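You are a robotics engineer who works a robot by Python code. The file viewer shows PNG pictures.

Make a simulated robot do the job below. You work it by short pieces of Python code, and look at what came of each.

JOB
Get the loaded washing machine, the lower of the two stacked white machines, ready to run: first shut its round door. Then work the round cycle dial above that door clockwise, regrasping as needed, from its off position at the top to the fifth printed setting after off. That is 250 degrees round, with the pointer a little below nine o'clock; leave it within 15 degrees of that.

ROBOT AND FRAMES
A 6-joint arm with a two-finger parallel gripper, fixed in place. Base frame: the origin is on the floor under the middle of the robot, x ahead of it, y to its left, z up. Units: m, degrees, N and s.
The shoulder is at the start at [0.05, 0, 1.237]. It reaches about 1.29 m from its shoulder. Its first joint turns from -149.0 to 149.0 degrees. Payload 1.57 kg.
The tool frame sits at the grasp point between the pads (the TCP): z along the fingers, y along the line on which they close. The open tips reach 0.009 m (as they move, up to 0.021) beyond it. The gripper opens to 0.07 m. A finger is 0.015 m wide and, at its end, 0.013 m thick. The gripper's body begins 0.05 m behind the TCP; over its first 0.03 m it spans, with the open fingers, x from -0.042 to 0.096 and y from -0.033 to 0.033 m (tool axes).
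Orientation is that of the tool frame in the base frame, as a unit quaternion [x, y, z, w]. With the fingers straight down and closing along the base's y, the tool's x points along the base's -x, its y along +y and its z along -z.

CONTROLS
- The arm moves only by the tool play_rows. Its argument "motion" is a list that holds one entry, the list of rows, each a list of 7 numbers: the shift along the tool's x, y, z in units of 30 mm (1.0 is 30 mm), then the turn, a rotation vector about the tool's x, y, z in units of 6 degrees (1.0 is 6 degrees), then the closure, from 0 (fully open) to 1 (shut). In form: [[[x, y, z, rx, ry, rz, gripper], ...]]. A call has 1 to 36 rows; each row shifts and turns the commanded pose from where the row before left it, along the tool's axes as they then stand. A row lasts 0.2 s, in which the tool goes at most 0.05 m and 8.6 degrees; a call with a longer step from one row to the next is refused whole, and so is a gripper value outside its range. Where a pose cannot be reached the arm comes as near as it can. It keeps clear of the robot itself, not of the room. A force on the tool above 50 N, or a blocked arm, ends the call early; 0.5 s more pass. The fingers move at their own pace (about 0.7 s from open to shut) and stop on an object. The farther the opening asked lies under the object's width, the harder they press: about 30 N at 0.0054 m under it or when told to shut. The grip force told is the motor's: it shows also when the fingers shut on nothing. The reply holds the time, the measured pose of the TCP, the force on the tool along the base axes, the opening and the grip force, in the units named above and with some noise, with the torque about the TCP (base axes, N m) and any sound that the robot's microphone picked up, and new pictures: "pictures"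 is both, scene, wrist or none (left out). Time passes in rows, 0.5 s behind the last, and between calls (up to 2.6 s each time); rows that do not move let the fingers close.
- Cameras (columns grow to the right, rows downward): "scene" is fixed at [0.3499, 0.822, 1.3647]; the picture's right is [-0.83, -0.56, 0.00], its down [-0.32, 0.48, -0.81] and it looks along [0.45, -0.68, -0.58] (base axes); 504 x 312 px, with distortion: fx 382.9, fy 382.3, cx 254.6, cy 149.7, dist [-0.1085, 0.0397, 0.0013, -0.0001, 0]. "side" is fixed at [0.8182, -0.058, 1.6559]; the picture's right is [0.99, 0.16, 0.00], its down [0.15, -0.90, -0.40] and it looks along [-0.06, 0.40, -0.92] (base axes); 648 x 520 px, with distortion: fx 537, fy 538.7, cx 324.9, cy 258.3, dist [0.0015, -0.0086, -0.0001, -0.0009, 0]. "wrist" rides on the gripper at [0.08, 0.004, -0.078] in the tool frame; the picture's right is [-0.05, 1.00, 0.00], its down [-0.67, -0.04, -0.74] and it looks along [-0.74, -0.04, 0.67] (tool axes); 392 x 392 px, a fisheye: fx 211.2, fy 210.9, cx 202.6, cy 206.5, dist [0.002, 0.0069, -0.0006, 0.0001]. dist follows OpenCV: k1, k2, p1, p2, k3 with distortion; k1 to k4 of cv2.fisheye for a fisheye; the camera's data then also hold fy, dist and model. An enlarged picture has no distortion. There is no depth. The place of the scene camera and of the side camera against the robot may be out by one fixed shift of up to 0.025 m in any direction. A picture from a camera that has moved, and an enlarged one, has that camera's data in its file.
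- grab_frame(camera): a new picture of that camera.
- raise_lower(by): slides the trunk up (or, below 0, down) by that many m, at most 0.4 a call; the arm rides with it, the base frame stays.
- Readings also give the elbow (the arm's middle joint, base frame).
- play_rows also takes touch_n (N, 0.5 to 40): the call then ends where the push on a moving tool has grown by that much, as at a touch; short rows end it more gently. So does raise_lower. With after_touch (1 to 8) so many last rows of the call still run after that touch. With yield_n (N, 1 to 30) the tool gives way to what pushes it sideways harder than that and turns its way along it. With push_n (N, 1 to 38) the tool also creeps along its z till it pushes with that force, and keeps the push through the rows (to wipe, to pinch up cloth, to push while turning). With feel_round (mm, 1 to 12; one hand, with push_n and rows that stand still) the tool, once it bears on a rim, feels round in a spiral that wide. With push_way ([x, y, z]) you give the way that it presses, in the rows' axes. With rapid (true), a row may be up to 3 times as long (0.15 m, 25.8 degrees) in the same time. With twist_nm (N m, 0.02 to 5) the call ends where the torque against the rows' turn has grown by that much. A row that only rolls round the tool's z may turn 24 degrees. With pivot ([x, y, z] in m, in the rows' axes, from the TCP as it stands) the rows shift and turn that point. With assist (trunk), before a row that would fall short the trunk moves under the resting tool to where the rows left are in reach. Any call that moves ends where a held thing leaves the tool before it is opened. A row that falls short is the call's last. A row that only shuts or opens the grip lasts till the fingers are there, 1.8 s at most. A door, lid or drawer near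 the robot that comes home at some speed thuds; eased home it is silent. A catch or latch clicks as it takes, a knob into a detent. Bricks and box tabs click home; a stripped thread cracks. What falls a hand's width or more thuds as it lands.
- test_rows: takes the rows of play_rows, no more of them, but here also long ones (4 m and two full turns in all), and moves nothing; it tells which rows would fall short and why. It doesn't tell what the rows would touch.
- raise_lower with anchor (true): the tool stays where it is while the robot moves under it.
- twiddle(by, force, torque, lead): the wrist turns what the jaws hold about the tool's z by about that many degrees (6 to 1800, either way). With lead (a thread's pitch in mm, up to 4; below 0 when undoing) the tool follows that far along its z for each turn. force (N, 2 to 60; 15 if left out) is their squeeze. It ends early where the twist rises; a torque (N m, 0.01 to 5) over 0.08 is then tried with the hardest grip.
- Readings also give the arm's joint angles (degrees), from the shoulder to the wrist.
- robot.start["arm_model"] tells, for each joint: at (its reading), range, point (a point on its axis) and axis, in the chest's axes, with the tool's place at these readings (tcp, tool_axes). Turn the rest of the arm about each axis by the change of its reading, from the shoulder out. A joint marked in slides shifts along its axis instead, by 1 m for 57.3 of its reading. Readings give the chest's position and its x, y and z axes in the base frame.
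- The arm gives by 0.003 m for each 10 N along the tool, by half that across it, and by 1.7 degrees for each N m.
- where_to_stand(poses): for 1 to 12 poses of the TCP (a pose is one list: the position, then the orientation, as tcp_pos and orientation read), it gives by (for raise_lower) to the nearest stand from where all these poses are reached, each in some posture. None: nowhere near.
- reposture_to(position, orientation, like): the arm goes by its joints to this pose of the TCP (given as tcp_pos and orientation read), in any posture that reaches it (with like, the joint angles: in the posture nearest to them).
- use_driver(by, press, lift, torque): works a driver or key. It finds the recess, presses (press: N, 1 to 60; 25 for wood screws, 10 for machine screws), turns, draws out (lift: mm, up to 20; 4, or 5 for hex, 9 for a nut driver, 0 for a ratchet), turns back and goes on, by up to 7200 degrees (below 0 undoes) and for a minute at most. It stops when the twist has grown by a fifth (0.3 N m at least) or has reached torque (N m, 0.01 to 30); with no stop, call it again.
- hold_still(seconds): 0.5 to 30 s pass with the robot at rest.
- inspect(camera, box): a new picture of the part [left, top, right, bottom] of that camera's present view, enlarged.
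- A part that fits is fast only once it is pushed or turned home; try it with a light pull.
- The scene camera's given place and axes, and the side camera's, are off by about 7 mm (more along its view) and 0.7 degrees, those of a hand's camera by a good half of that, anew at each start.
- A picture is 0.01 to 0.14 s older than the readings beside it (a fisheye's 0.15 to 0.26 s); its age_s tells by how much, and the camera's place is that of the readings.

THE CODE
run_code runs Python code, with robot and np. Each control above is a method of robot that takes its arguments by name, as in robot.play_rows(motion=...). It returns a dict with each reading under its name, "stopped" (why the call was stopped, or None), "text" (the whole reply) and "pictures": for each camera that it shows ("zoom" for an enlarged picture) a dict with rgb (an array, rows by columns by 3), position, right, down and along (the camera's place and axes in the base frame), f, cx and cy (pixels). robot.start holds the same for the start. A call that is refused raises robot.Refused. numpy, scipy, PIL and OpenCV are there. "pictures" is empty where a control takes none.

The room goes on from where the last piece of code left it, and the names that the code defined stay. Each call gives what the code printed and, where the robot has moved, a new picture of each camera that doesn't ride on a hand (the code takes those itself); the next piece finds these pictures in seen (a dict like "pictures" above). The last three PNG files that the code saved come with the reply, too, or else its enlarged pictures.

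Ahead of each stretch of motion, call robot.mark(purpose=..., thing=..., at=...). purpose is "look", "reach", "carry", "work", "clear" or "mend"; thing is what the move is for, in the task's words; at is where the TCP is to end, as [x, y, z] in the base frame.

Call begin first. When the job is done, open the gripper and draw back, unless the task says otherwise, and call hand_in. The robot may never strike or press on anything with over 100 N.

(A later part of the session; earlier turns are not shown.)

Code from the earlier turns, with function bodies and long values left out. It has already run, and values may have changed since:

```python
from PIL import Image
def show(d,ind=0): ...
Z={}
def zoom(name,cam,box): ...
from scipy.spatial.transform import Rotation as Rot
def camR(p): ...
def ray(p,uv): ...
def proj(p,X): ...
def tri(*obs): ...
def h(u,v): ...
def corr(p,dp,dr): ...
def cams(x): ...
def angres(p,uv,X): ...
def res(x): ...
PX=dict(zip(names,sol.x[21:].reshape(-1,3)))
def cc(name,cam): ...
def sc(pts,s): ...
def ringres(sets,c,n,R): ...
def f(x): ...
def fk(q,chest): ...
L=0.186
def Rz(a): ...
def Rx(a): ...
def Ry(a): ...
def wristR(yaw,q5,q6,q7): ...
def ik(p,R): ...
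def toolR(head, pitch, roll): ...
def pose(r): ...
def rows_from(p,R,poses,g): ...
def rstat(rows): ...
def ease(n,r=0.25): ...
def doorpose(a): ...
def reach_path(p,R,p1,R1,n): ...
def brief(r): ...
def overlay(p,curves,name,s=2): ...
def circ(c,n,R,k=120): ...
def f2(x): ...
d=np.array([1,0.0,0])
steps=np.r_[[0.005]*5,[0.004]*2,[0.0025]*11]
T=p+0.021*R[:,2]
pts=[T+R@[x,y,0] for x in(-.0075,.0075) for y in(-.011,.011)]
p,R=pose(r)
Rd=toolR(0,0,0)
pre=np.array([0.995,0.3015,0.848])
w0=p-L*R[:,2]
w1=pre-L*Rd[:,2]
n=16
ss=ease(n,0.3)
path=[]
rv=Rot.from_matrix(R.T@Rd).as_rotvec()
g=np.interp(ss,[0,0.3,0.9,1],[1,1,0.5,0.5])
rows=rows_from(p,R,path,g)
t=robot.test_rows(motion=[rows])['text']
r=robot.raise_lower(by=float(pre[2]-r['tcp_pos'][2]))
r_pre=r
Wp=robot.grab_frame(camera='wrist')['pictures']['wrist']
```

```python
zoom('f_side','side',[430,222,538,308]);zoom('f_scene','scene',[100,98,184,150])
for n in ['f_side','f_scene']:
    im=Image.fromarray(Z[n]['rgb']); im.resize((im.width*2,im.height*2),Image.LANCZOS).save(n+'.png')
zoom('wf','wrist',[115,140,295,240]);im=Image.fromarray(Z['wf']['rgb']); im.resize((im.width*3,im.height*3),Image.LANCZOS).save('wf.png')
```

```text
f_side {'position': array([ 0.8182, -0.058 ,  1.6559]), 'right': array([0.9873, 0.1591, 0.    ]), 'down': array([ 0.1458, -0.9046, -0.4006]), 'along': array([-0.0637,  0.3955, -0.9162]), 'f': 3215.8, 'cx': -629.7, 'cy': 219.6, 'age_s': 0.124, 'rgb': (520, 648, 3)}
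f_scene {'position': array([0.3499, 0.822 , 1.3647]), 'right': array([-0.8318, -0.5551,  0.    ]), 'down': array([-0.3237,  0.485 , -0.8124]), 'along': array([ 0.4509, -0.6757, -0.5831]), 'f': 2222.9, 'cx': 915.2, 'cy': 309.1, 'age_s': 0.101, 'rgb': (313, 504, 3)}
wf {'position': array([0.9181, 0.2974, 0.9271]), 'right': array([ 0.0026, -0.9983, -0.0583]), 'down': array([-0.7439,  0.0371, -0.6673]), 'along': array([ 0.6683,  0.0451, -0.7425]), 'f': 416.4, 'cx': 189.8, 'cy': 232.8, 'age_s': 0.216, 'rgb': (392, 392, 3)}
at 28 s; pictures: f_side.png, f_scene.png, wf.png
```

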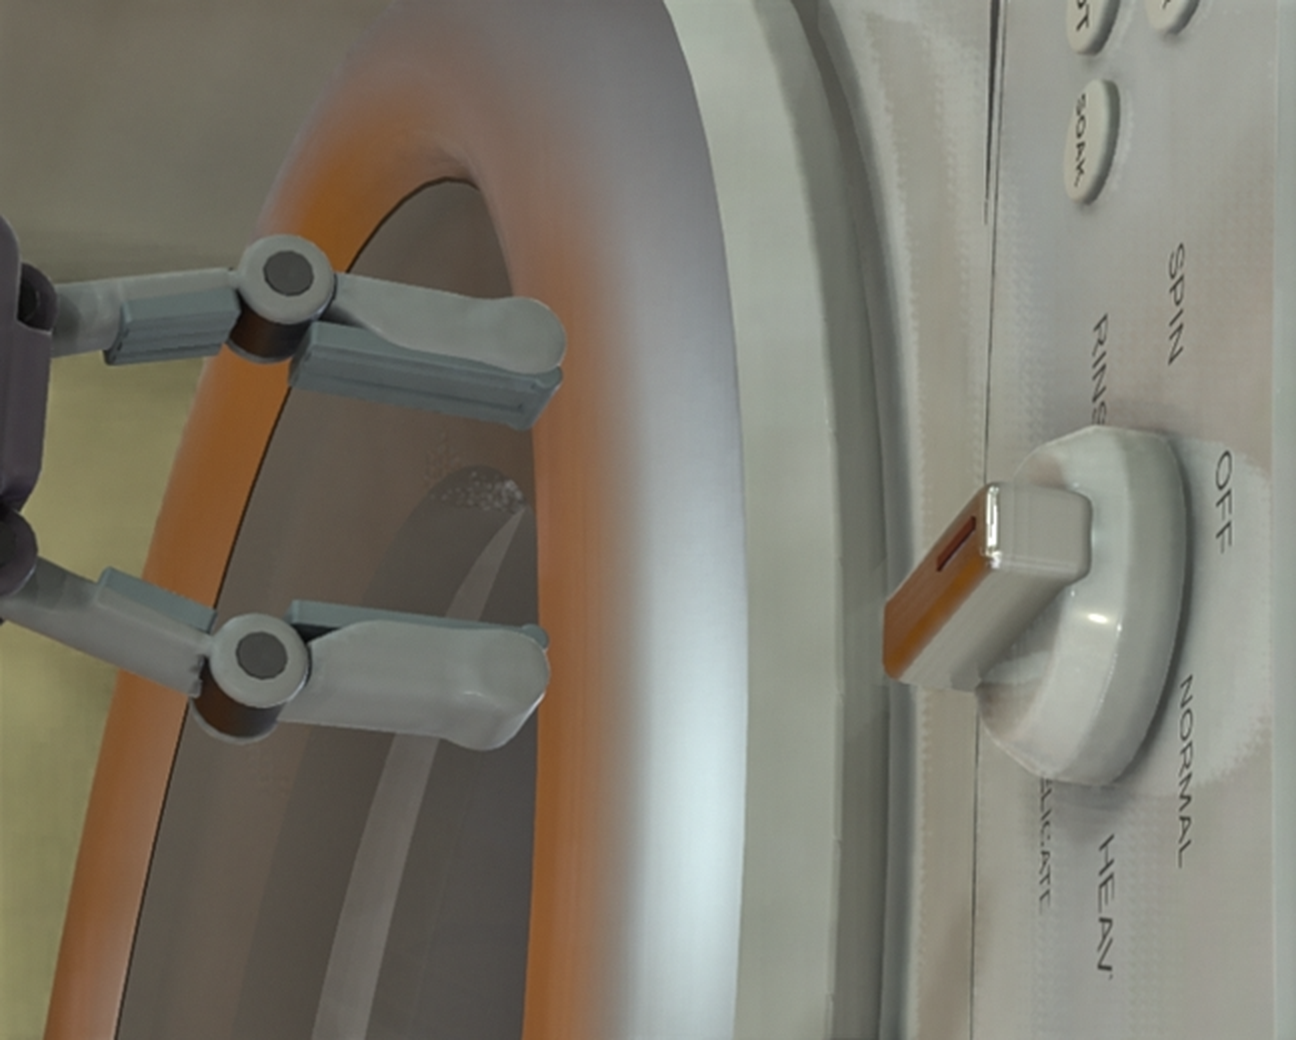

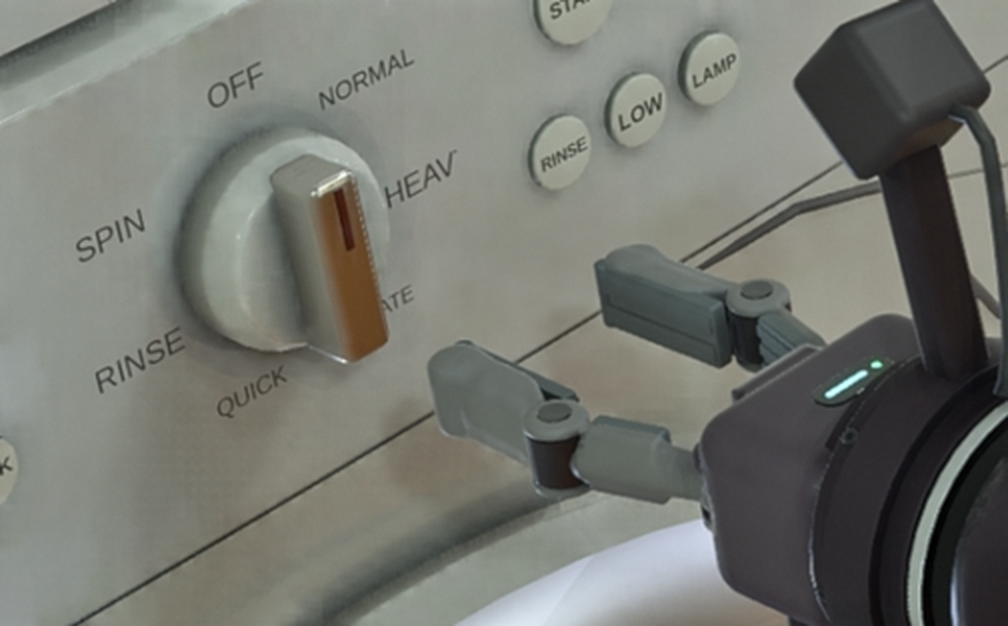

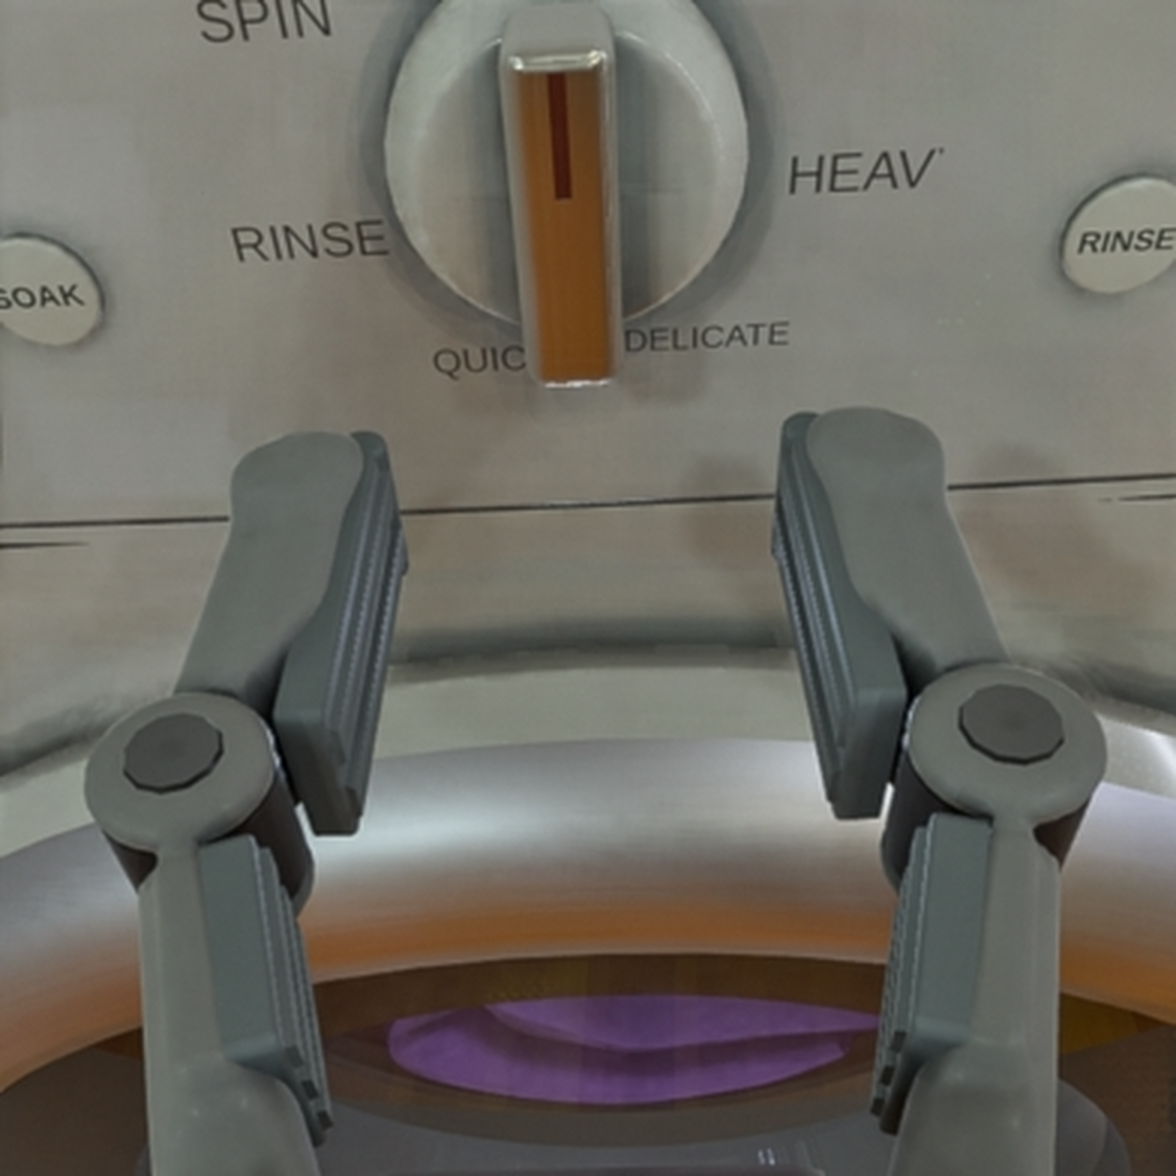

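```python
fs,fc=cc('f_side','side'),cc('f_scene','scene')
p,R=pose(r_pre)
def T2(us,uc): return tri((fs,sc([us],2)[0]),(fc,sc([uc],2)[0]))
F={}
for n,us,uc in [('pinL',(287,272),(554,411)),('pinR',(262,655),(756,290)),('mark_in',(940,568),(350,249)),('mark_out',(974,519),(338,189)),
                ('bar_top_front',(992,520),(333,182)),('bar_bot_front',(885,640),(370,353)),('bar_top_base',(1088,535),(296,165)),('OFF',(1224,502),(235,86)),('SPIN',(1177,304),(111,237)),('NORMAL',(1185,770),(366,79)),('HEAV',(1106,905),(420,182))]:
    X,e=T2(us,uc);F[n]=X;print(n,X,e,'tool',R.T@(X-p))
wf=Z['wf'];wd=Z['wd']
for n,P,uv in [('pinL',wf,(173,752)),('pinR',wf,(1010,722)),('mark_in',wf,(564,198)),('bar_top_front',wd,(549,634)),('bar_bot_front',wd,(573,996)),('OFF',wd,(540,366)),('SPIN',wd,(217,580)),('NORMAL',wd,(849,489))]:
    o,d=ray(P,sc([uv],3)[0]);X=F[n];Y=o+d*((X-o)@d);print(n,'wrist ray miss',(Y-X)*1000)
# finger tip in the side view at the pads' top height
o,d=ray(fs,sc([(560,372)],2)[0]);zt=(F['pinL'][2]-0.002);X=o+d*((zt-o[2])/d[2]);print('tipL',R.T@(X-p))
```

```text
pinL [0.9787 0.3282 0.8572] [0.0002, 0.0002] tool [ 0.0095 -0.0286 -0.018 ]
pinR [0.979  0.2719 0.8568] [0.0003, 0.0003] tool [ 0.0093  0.0278 -0.0178]
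mark_in [1.069  0.3018 0.8509] [0.0, 0.0] tool [ 0.003  -0.002   0.0722]
mark_out [1.0685 0.3022 0.8661] [0.0002, 0.0002] tool [ 0.0182 -0.0025  0.0717]
bar_top_front [1.0704 0.3019 0.8671] [0.0004, 0.0004] tool [ 0.0191 -0.0021  0.0736]
bar_bot_front [1.0696 0.3021 0.8247] [0.0001, 0.0001] tool [-0.0232 -0.0022  0.0728]
bar_top_base [1.0826 0.3015 0.8671] [0.0006, 0.0006] tool [ 0.0192 -0.0018  0.0859]
OFF [1.0955 0.3022 0.8822] [0.0, 0.0] tool [ 0.0342 -0.0025  0.0988]
SPIN [1.0955 0.3395 0.8636] [0.0001, 0.0001] tool [ 0.0154 -0.0397  0.0988]
NORMAL [1.0953 0.2698 0.8692] [0.0, 0.0] tool [0.0213 0.03   0.0985]
HEAV [1.0951 0.2617 0.8396] [0.0002, 0.0002] tool [-0.0082  0.0382  0.0982]
pinL wrist ray miss [-1.5791  2.9778  0.1065]
pinR wrist ray miss [-1.2648 -2.2543 -0.1814]
mark_in wrist ray miss [0.823  1.1235 1.7611]
bar_top_front wrist ray miss [0.4342 1.0975 1.2313]
bar_bot_front wrist ray miss [0.38   0.7564 0.6076]
OFF wrist ray miss [0.7691 0.7953 3.4064]
SPIN wrist ray miss [0.4454 2.6257 3.2628]
NORMAL wrist ray miss [ 0.8349 -0.3693  2.8882]
tipL [ 0.0074 -0.0207  0.0197]
at 28 s; pictures: none, as the robot has not moved
```

```python
p,R=pose(r_pre);p=np.array([0.9966,0.2999,0.8475])
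G=np.array([1.0595,0.3016,0.8467])
ss=ease(9,0.4);rv=Rot.from_matrix(R.T@Rd).as_rotvec();print(np.degrees(rv))
path=[(p+(G-p)*np.array([s,min(1,1.5*s),min(1,1.5*s)]),R@Rot.from_rotvec(rv*s).as_matrix()) for s in ss]
rows=rows_from(p,R,path,np.interp(ss,[0,1],[0.5,0.62]))+[[0,0,0,0,0,0,1.0]]+[[0,0,0,0,0,0,1.0]]
t=robot.test_rows(motion=[rows])['text'];print(t);assert 'every row' in t
robot.mark(purpose='reach',thing='cycle dial',at=[float(v) for v in G])
r=robot.play_rows(motion=[rows],pictures='wrist');brief(r)
zoom('g_side','side',[455,228,563,314]);zoom('g_scene','scene',[90,92,174,144]);zoom('g_wrist','wrist',[130,90,280,240])
```

```text
[-0.081  -0.1621 -0.2431]
every row is in reach
time: 30.4
tcp_pos: [1.0595, 0.3016, 0.8477]
orientation: [0.707, 0.0, 0.707, -0.003]
contact_force: [-1.0, 2.2, 0.4]
mean force: [-2.44, 1.29, 1.04]
torque: [0.03, -0.23, 0.04]
gripper_width: 0.0132
finger_force: 30.1
joint angles: [-20.1, 0.0, 11.4, 11.4, -90.0, -20.0, -89.7]
elbow: [0.7773, 0.2649, 0.8468]
joints allow a turn about the tool's z of: [260.0, -80.0]
trunk travel left (down, up): [-0.343, 0.627]
chest position: [-0.0003, 0.0001, 0.8465]
chest axes: [[1.0, 0.0, 0.0002], [0.0, 1.0, -0.0001], [-0.0002, 0.0001, 1.0]]
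g_side {'position': array([ 0.8182, -0.058 ,  1.6559]), 'right': array([0.9873, 0.1591, 0.    ]), 'down': array([ 0.1458, -0.9046, -0.4006]), 'along': array([-0.0637,  0.3955, -0.9162]), 'f': 3215.8, 'cx': -779.7, 'cy': 184.0, 'age_s': 0.121, 'rgb': (520, 648, 3)}
g_scene {'position': array([0.3499, 0.822 , 1.3647]), 'right': array([-0.8318, -0.5551,  0.    ]), 'down': array([-0.3237,  0.485 , -0.8124]), 'along': array([ 0.4509, -0.6757, -0.5831]), 'f': 2209.5, 'cx': 971.2, 'cy': 343.5, 'age_s': 0.098, 'rgb': (313, 504, 3)}
g_wrist {'position': array([0.9812, 0.3   , 0.9262]), 'right': array([ 0.0019, -0.9984, -0.0577]), 'down': array([-0.7458,  0.037 , -0.6651]), 'along': array([ 0.6661,  0.0443, -0.7445]), 'f': 471.7, 'cx': 188.9, 'cy': 309.3, 'age_s': 0.213, 'rgb': (392, 392, 3)}
at 30 s; pictures: scene, side, g_side.png, g_scene.png, g_wrist.png
```

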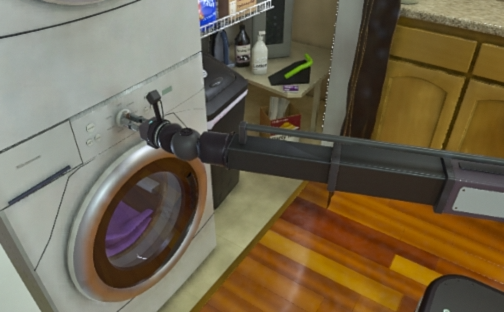

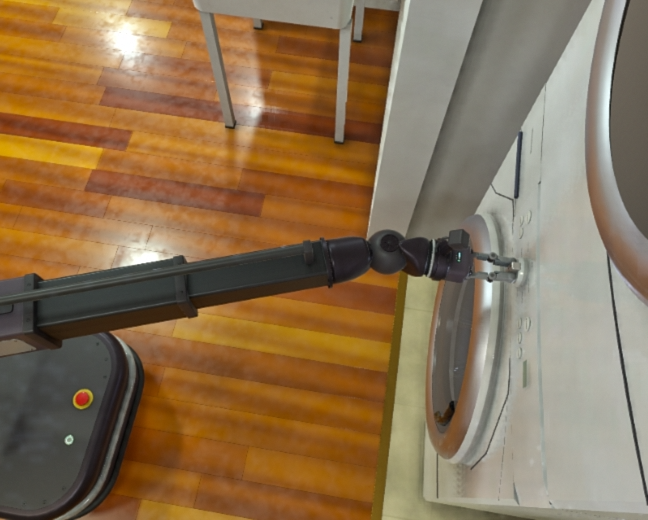

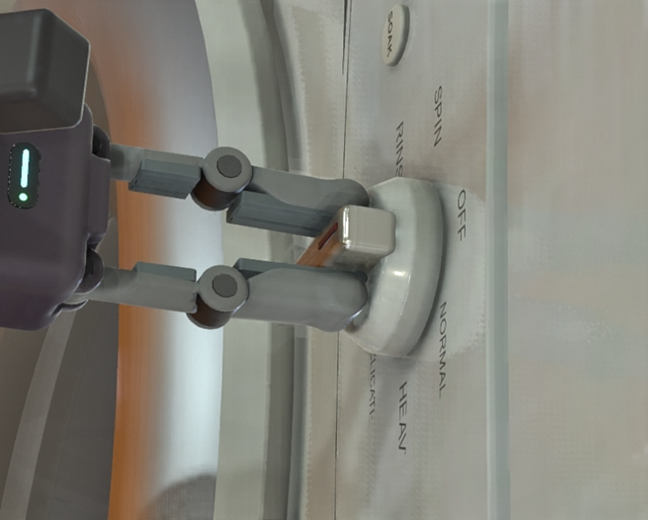

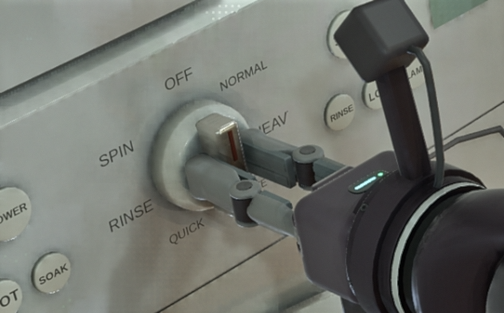

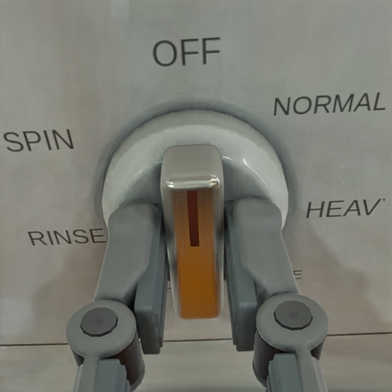

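```python
r_grip=r
ss=ease(26,0.2);da=np.diff(np.r_[0,ss])*250
rows=[[0,0,0,0,0,float(a/6),1.0] for a in da];print(np.round(da,1))
t=robot.test_rows(motion=[rows])['text'];print(t);assert 'every row' in t
robot.mark(purpose='work',thing='cycle dial',at=[float(v) for v in G])
r=robot.play_rows(motion=[rows],twist_nm=0.9,pictures='wrist');brief(r)
zoom('g_side','side',[455,228,563,314]);zoom('g_scene','scene',[90,92,174,144]);zoom('g_wrist','wrist',[130,90,280,240])
```

```text
[ 1.7  4.9  7.7  9.8 11.  11.2 11.2 11.2 11.2 11.2 11.2 11.2 11.2 11.2
 11.2 11.2 11.2 11.2 11.2 11.2 11.2 11.   9.8  7.7  4.9  1.7]
every row is in reach
time: 35.9
tcp_pos: [1.0594, 0.3051, 0.8456]
orientation: [0.406, 0.581, 0.406, 0.577]
contact_force: [-3.9, 3.8, -2.6]
torque: [0.0, 0.0, -0.05]
gripper_width: 0.0132
finger_force: 29.5
joint angles: [-20.2, 0.0, 11.4, 11.4, -89.4, -20.0, 159.5]
elbow: [0.7788, 0.27, 0.8485]
joints allow a turn about the tool's z of: [10.0, -330.0]
trunk travel left (down, up): [-0.343, 0.627]
chest position: [0.0003, 0.0004, 0.8461]
chest axes: [[1.0, 0.0, -0.0006], [0.0, 1.0, -0.0006], [0.0006, 0.0006, 1.0]]
g_side {'position': array([ 0.8182, -0.058 ,  1.6559]), 'right': array([0.9873, 0.1591, 0.    ]), 'down': array([ 0.1458, -0.9046, -0.4006]), 'along': array([-0.0637,  0.3955, -0.9162]), 'f': 3215.8, 'cx': -779.7, 'cy': 184.0, 'age_s': 0.119, 'rgb': (520, 648, 3)}
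g_scene {'position': array([0.3499, 0.822 , 1.3647]), 'right': array([-0.8318, -0.5551,  0.    ]), 'down': array([-0.3237,  0.485 , -0.8124]), 'along': array([ 0.4509, -0.6757, -0.5831]), 'f': 2209.5, 'cx': 971.2, 'cy': 343.5, 'age_s': 0.13, 'rgb': (313, 504, 3)}
g_wrist {'position': array([0.9812, 0.3822, 0.8218]), 'right': array([0.0024, 0.2903, 0.9569]), 'down': array([-0.7426, -0.6403,  0.1961]), 'along': array([ 0.6697, -0.7112,  0.214 ]), 'f': 471.7, 'cx': 188.9, 'cy': 309.3, 'age_s': 0.211, 'rgb': (392, 392, 3)}
at 36 s; pictures: scene, side, g_side.png, g_scene.png, g_wrist.png
```

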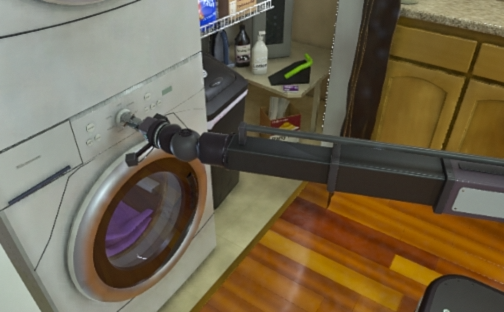

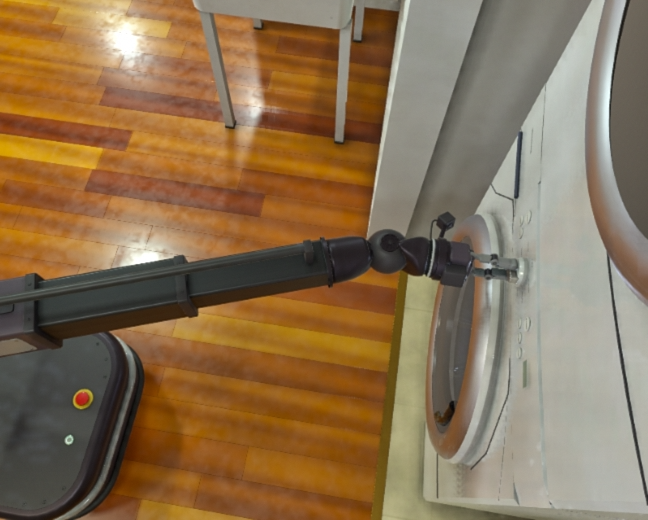

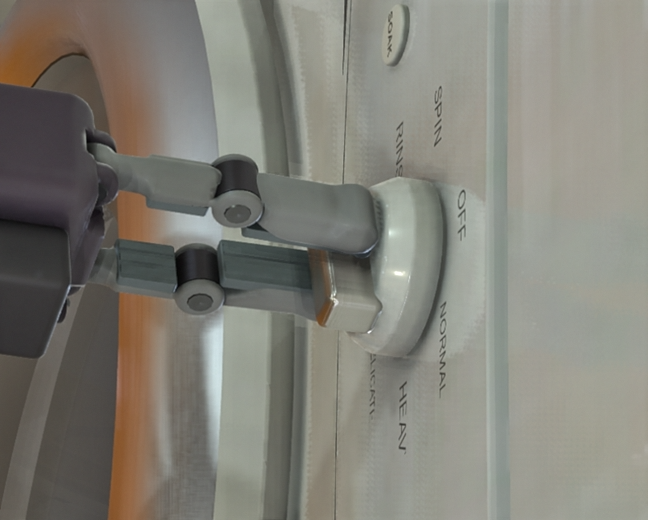

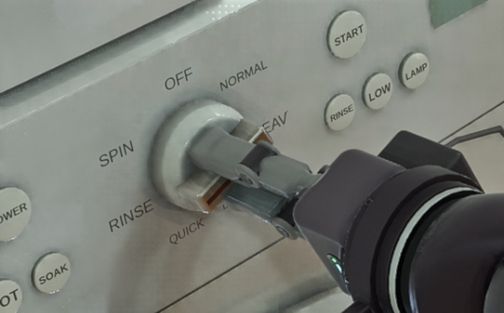

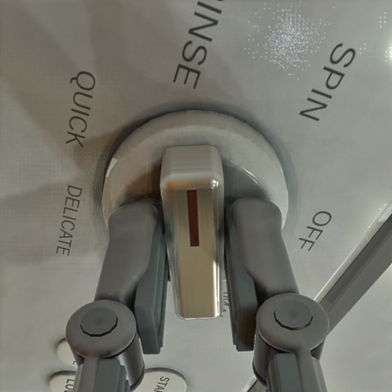

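```python
p,R=pose(r)
E=p+np.array([-0.15,0,0])
ss=ease(10,0.4)
rows=[[0,0,0,0,0,0,0.55]]+rows_from(p,R,[(p+(E-p)*s,R) for s in ss],np.interp(ss,[0,0.15,0.7],[0.55,0.5,0]))
t=robot.test_rows(motion=[rows])['text'];print(t);assert 'every row' in t
robot.mark(purpose='clear',thing='cycle dial',at=[float(v) for v in E])
r=robot.play_rows(motion=[rows],pictures='wrist');brief(r)
zoom('e_side','side',[455,228,563,314]);zoom('e_scene','scene',[84,92,168,144]);zoom('e_door','side',[380,200,620,500])
es,ec=cc('e_side','side'),cc('e_scene','scene')
def mark_pts(a): return np.array([[1.069,0.3019-rr*np.sin(np.radians(a)),0.8459+rr*np.cos(np.radians(a))] for rr in(0.005,0.0125,0.0202)])
overlay(ec,[(mark_pts(250),(0,255,0)),(mark_pts(235)[2:],(0,0,255)),(mark_pts(265)[2:],(0,0,255))],'e1.png')
nx=np.array([-1.,0,0])
overlay(cc('e_door','side'),[(circ(np.array([1.094,0.3025,0.482]),nx,0.27),(255,0,0)),(circ(np.array([1.094-0.035,0.3025,0.482]),nx,0.2155),(0,255,255))],'e2.png')
Image.fromarray(r['pictures']['wrist']['rgb']).resize((784,784),Image.LANCZOS).save('wrist.png')
```

```text
every row is in reach
time: 39.0
tcp_pos: [0.91, 0.305, 0.8469]
orientation: [0.405, 0.58, 0.404, 0.58]
contact_force: [0.4, 0.8, 0.3]
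torque: [0.02, 0.0, -0.05]
gripper_width: 0.07
finger_force: 0.1
joint angles: [-24.3, 0.0, 7.4, 7.4, -89.9, -24.4, 159.7]
elbow: [0.6316, 0.2618, 0.8459]
joints allow a turn about the tool's z of: [10.0, -330.0]
trunk travel left (down, up): [-0.342, 0.628]
chest position: [-0.0001, 0.0001, 0.846]
chest axes: [[1.0, 0.0, 0.0001], [0.0, 1.0, -0.0001], [-0.0001, 0.0001, 1.0]]
e_side {'position': array([ 0.8182, -0.058 ,  1.6559]), 'right': array([0.9873, 0.1591, 0.    ]), 'down': array([ 0.1458, -0.9046, -0.4006]), 'along': array([-0.0637,  0.3955, -0.9162]), 'f': 3215.8, 'cx': -779.7, 'cy': 184.0, 'age_s': 0.095, 'rgb': (520, 648, 3)}
e_scene {'position': array([0.3499, 0.822 , 1.3647]), 'right': array([-0.8318, -0.5551,  0.    ]), 'down': array([-0.3237,  0.485 , -0.8124]), 'along': array([ 0.4509, -0.6757, -0.5831]), 'f': 2202.8, 'cx': 1004.9, 'cy': 343.2, 'age_s': 0.106, 'rgb': (313, 504, 3)}
e_door {'position': array([ 0.8182, -0.058 ,  1.6559]), 'right': array([0.9873, 0.1591, 0.    ]), 'down': array([ 0.1458, -0.9046, -0.4006]), 'along': array([-0.0637,  0.3955, -0.9162]), 'f': 931.1, 'cx': 79.7, 'cy': 100.7, 'age_s': 0.095, 'rgb': (520, 648, 3)}
at 39 s; pictures: scene, side, e1.png, e2.png, wrist.png
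```

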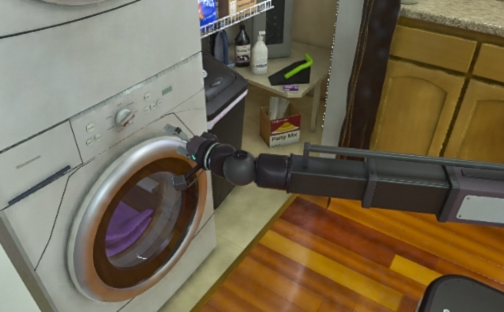

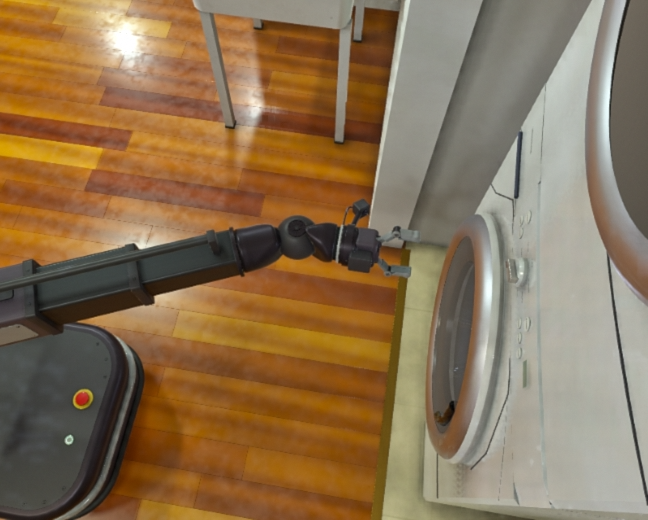

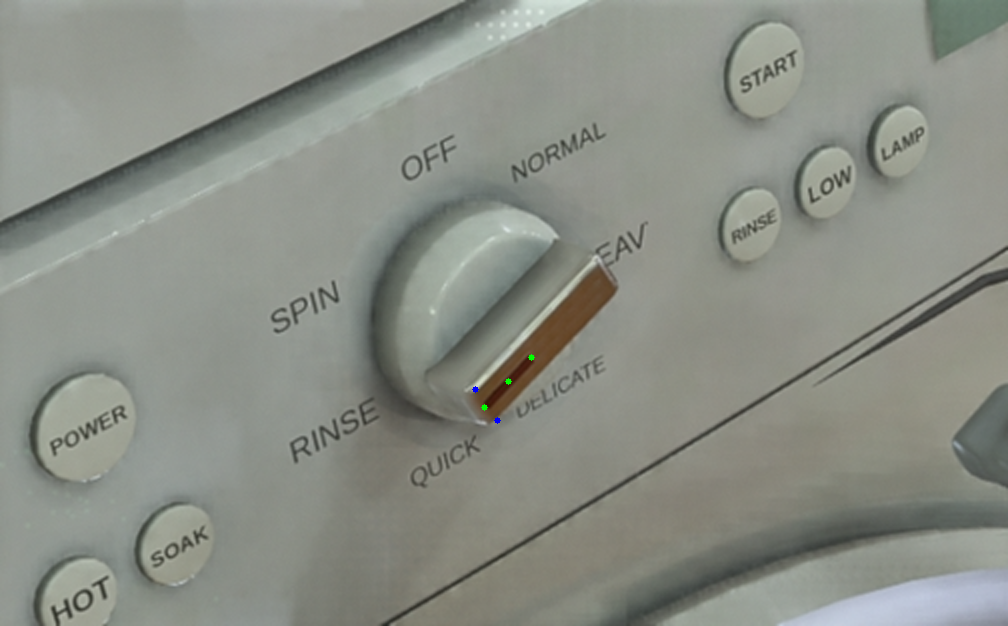

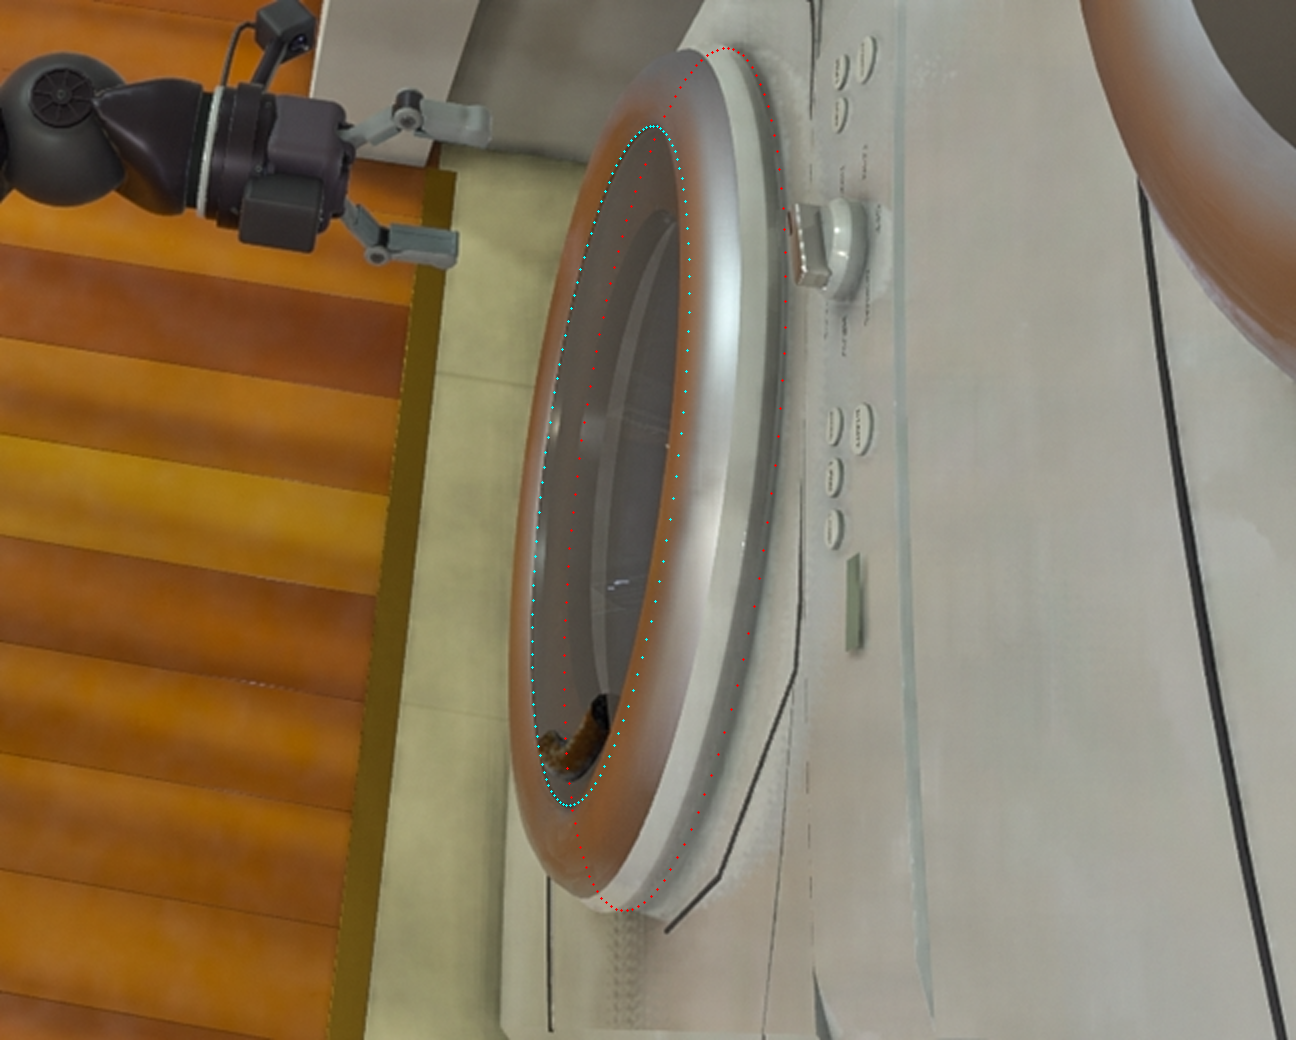

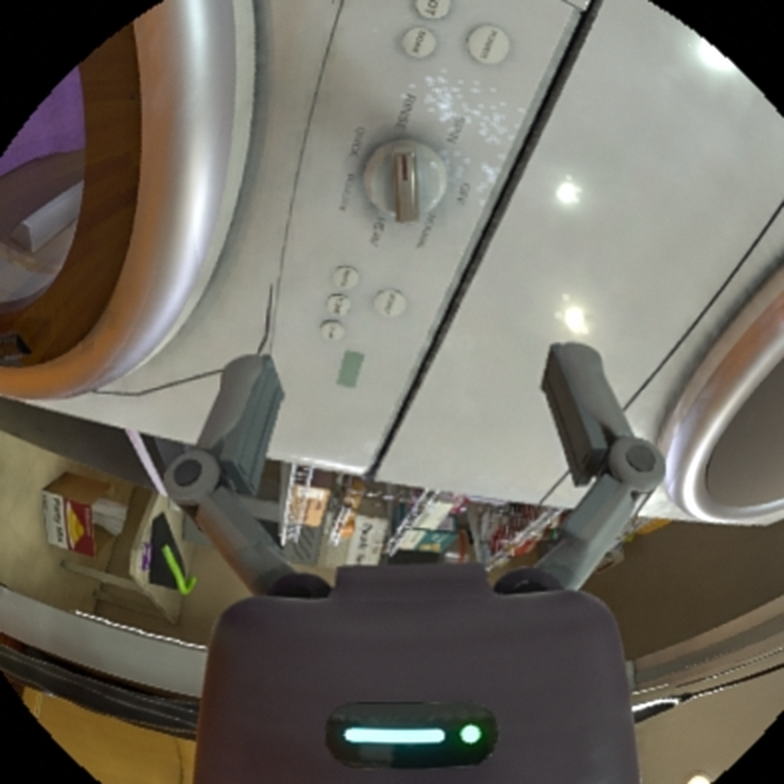

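Request:
hand_in()

```text
Handed in.
```

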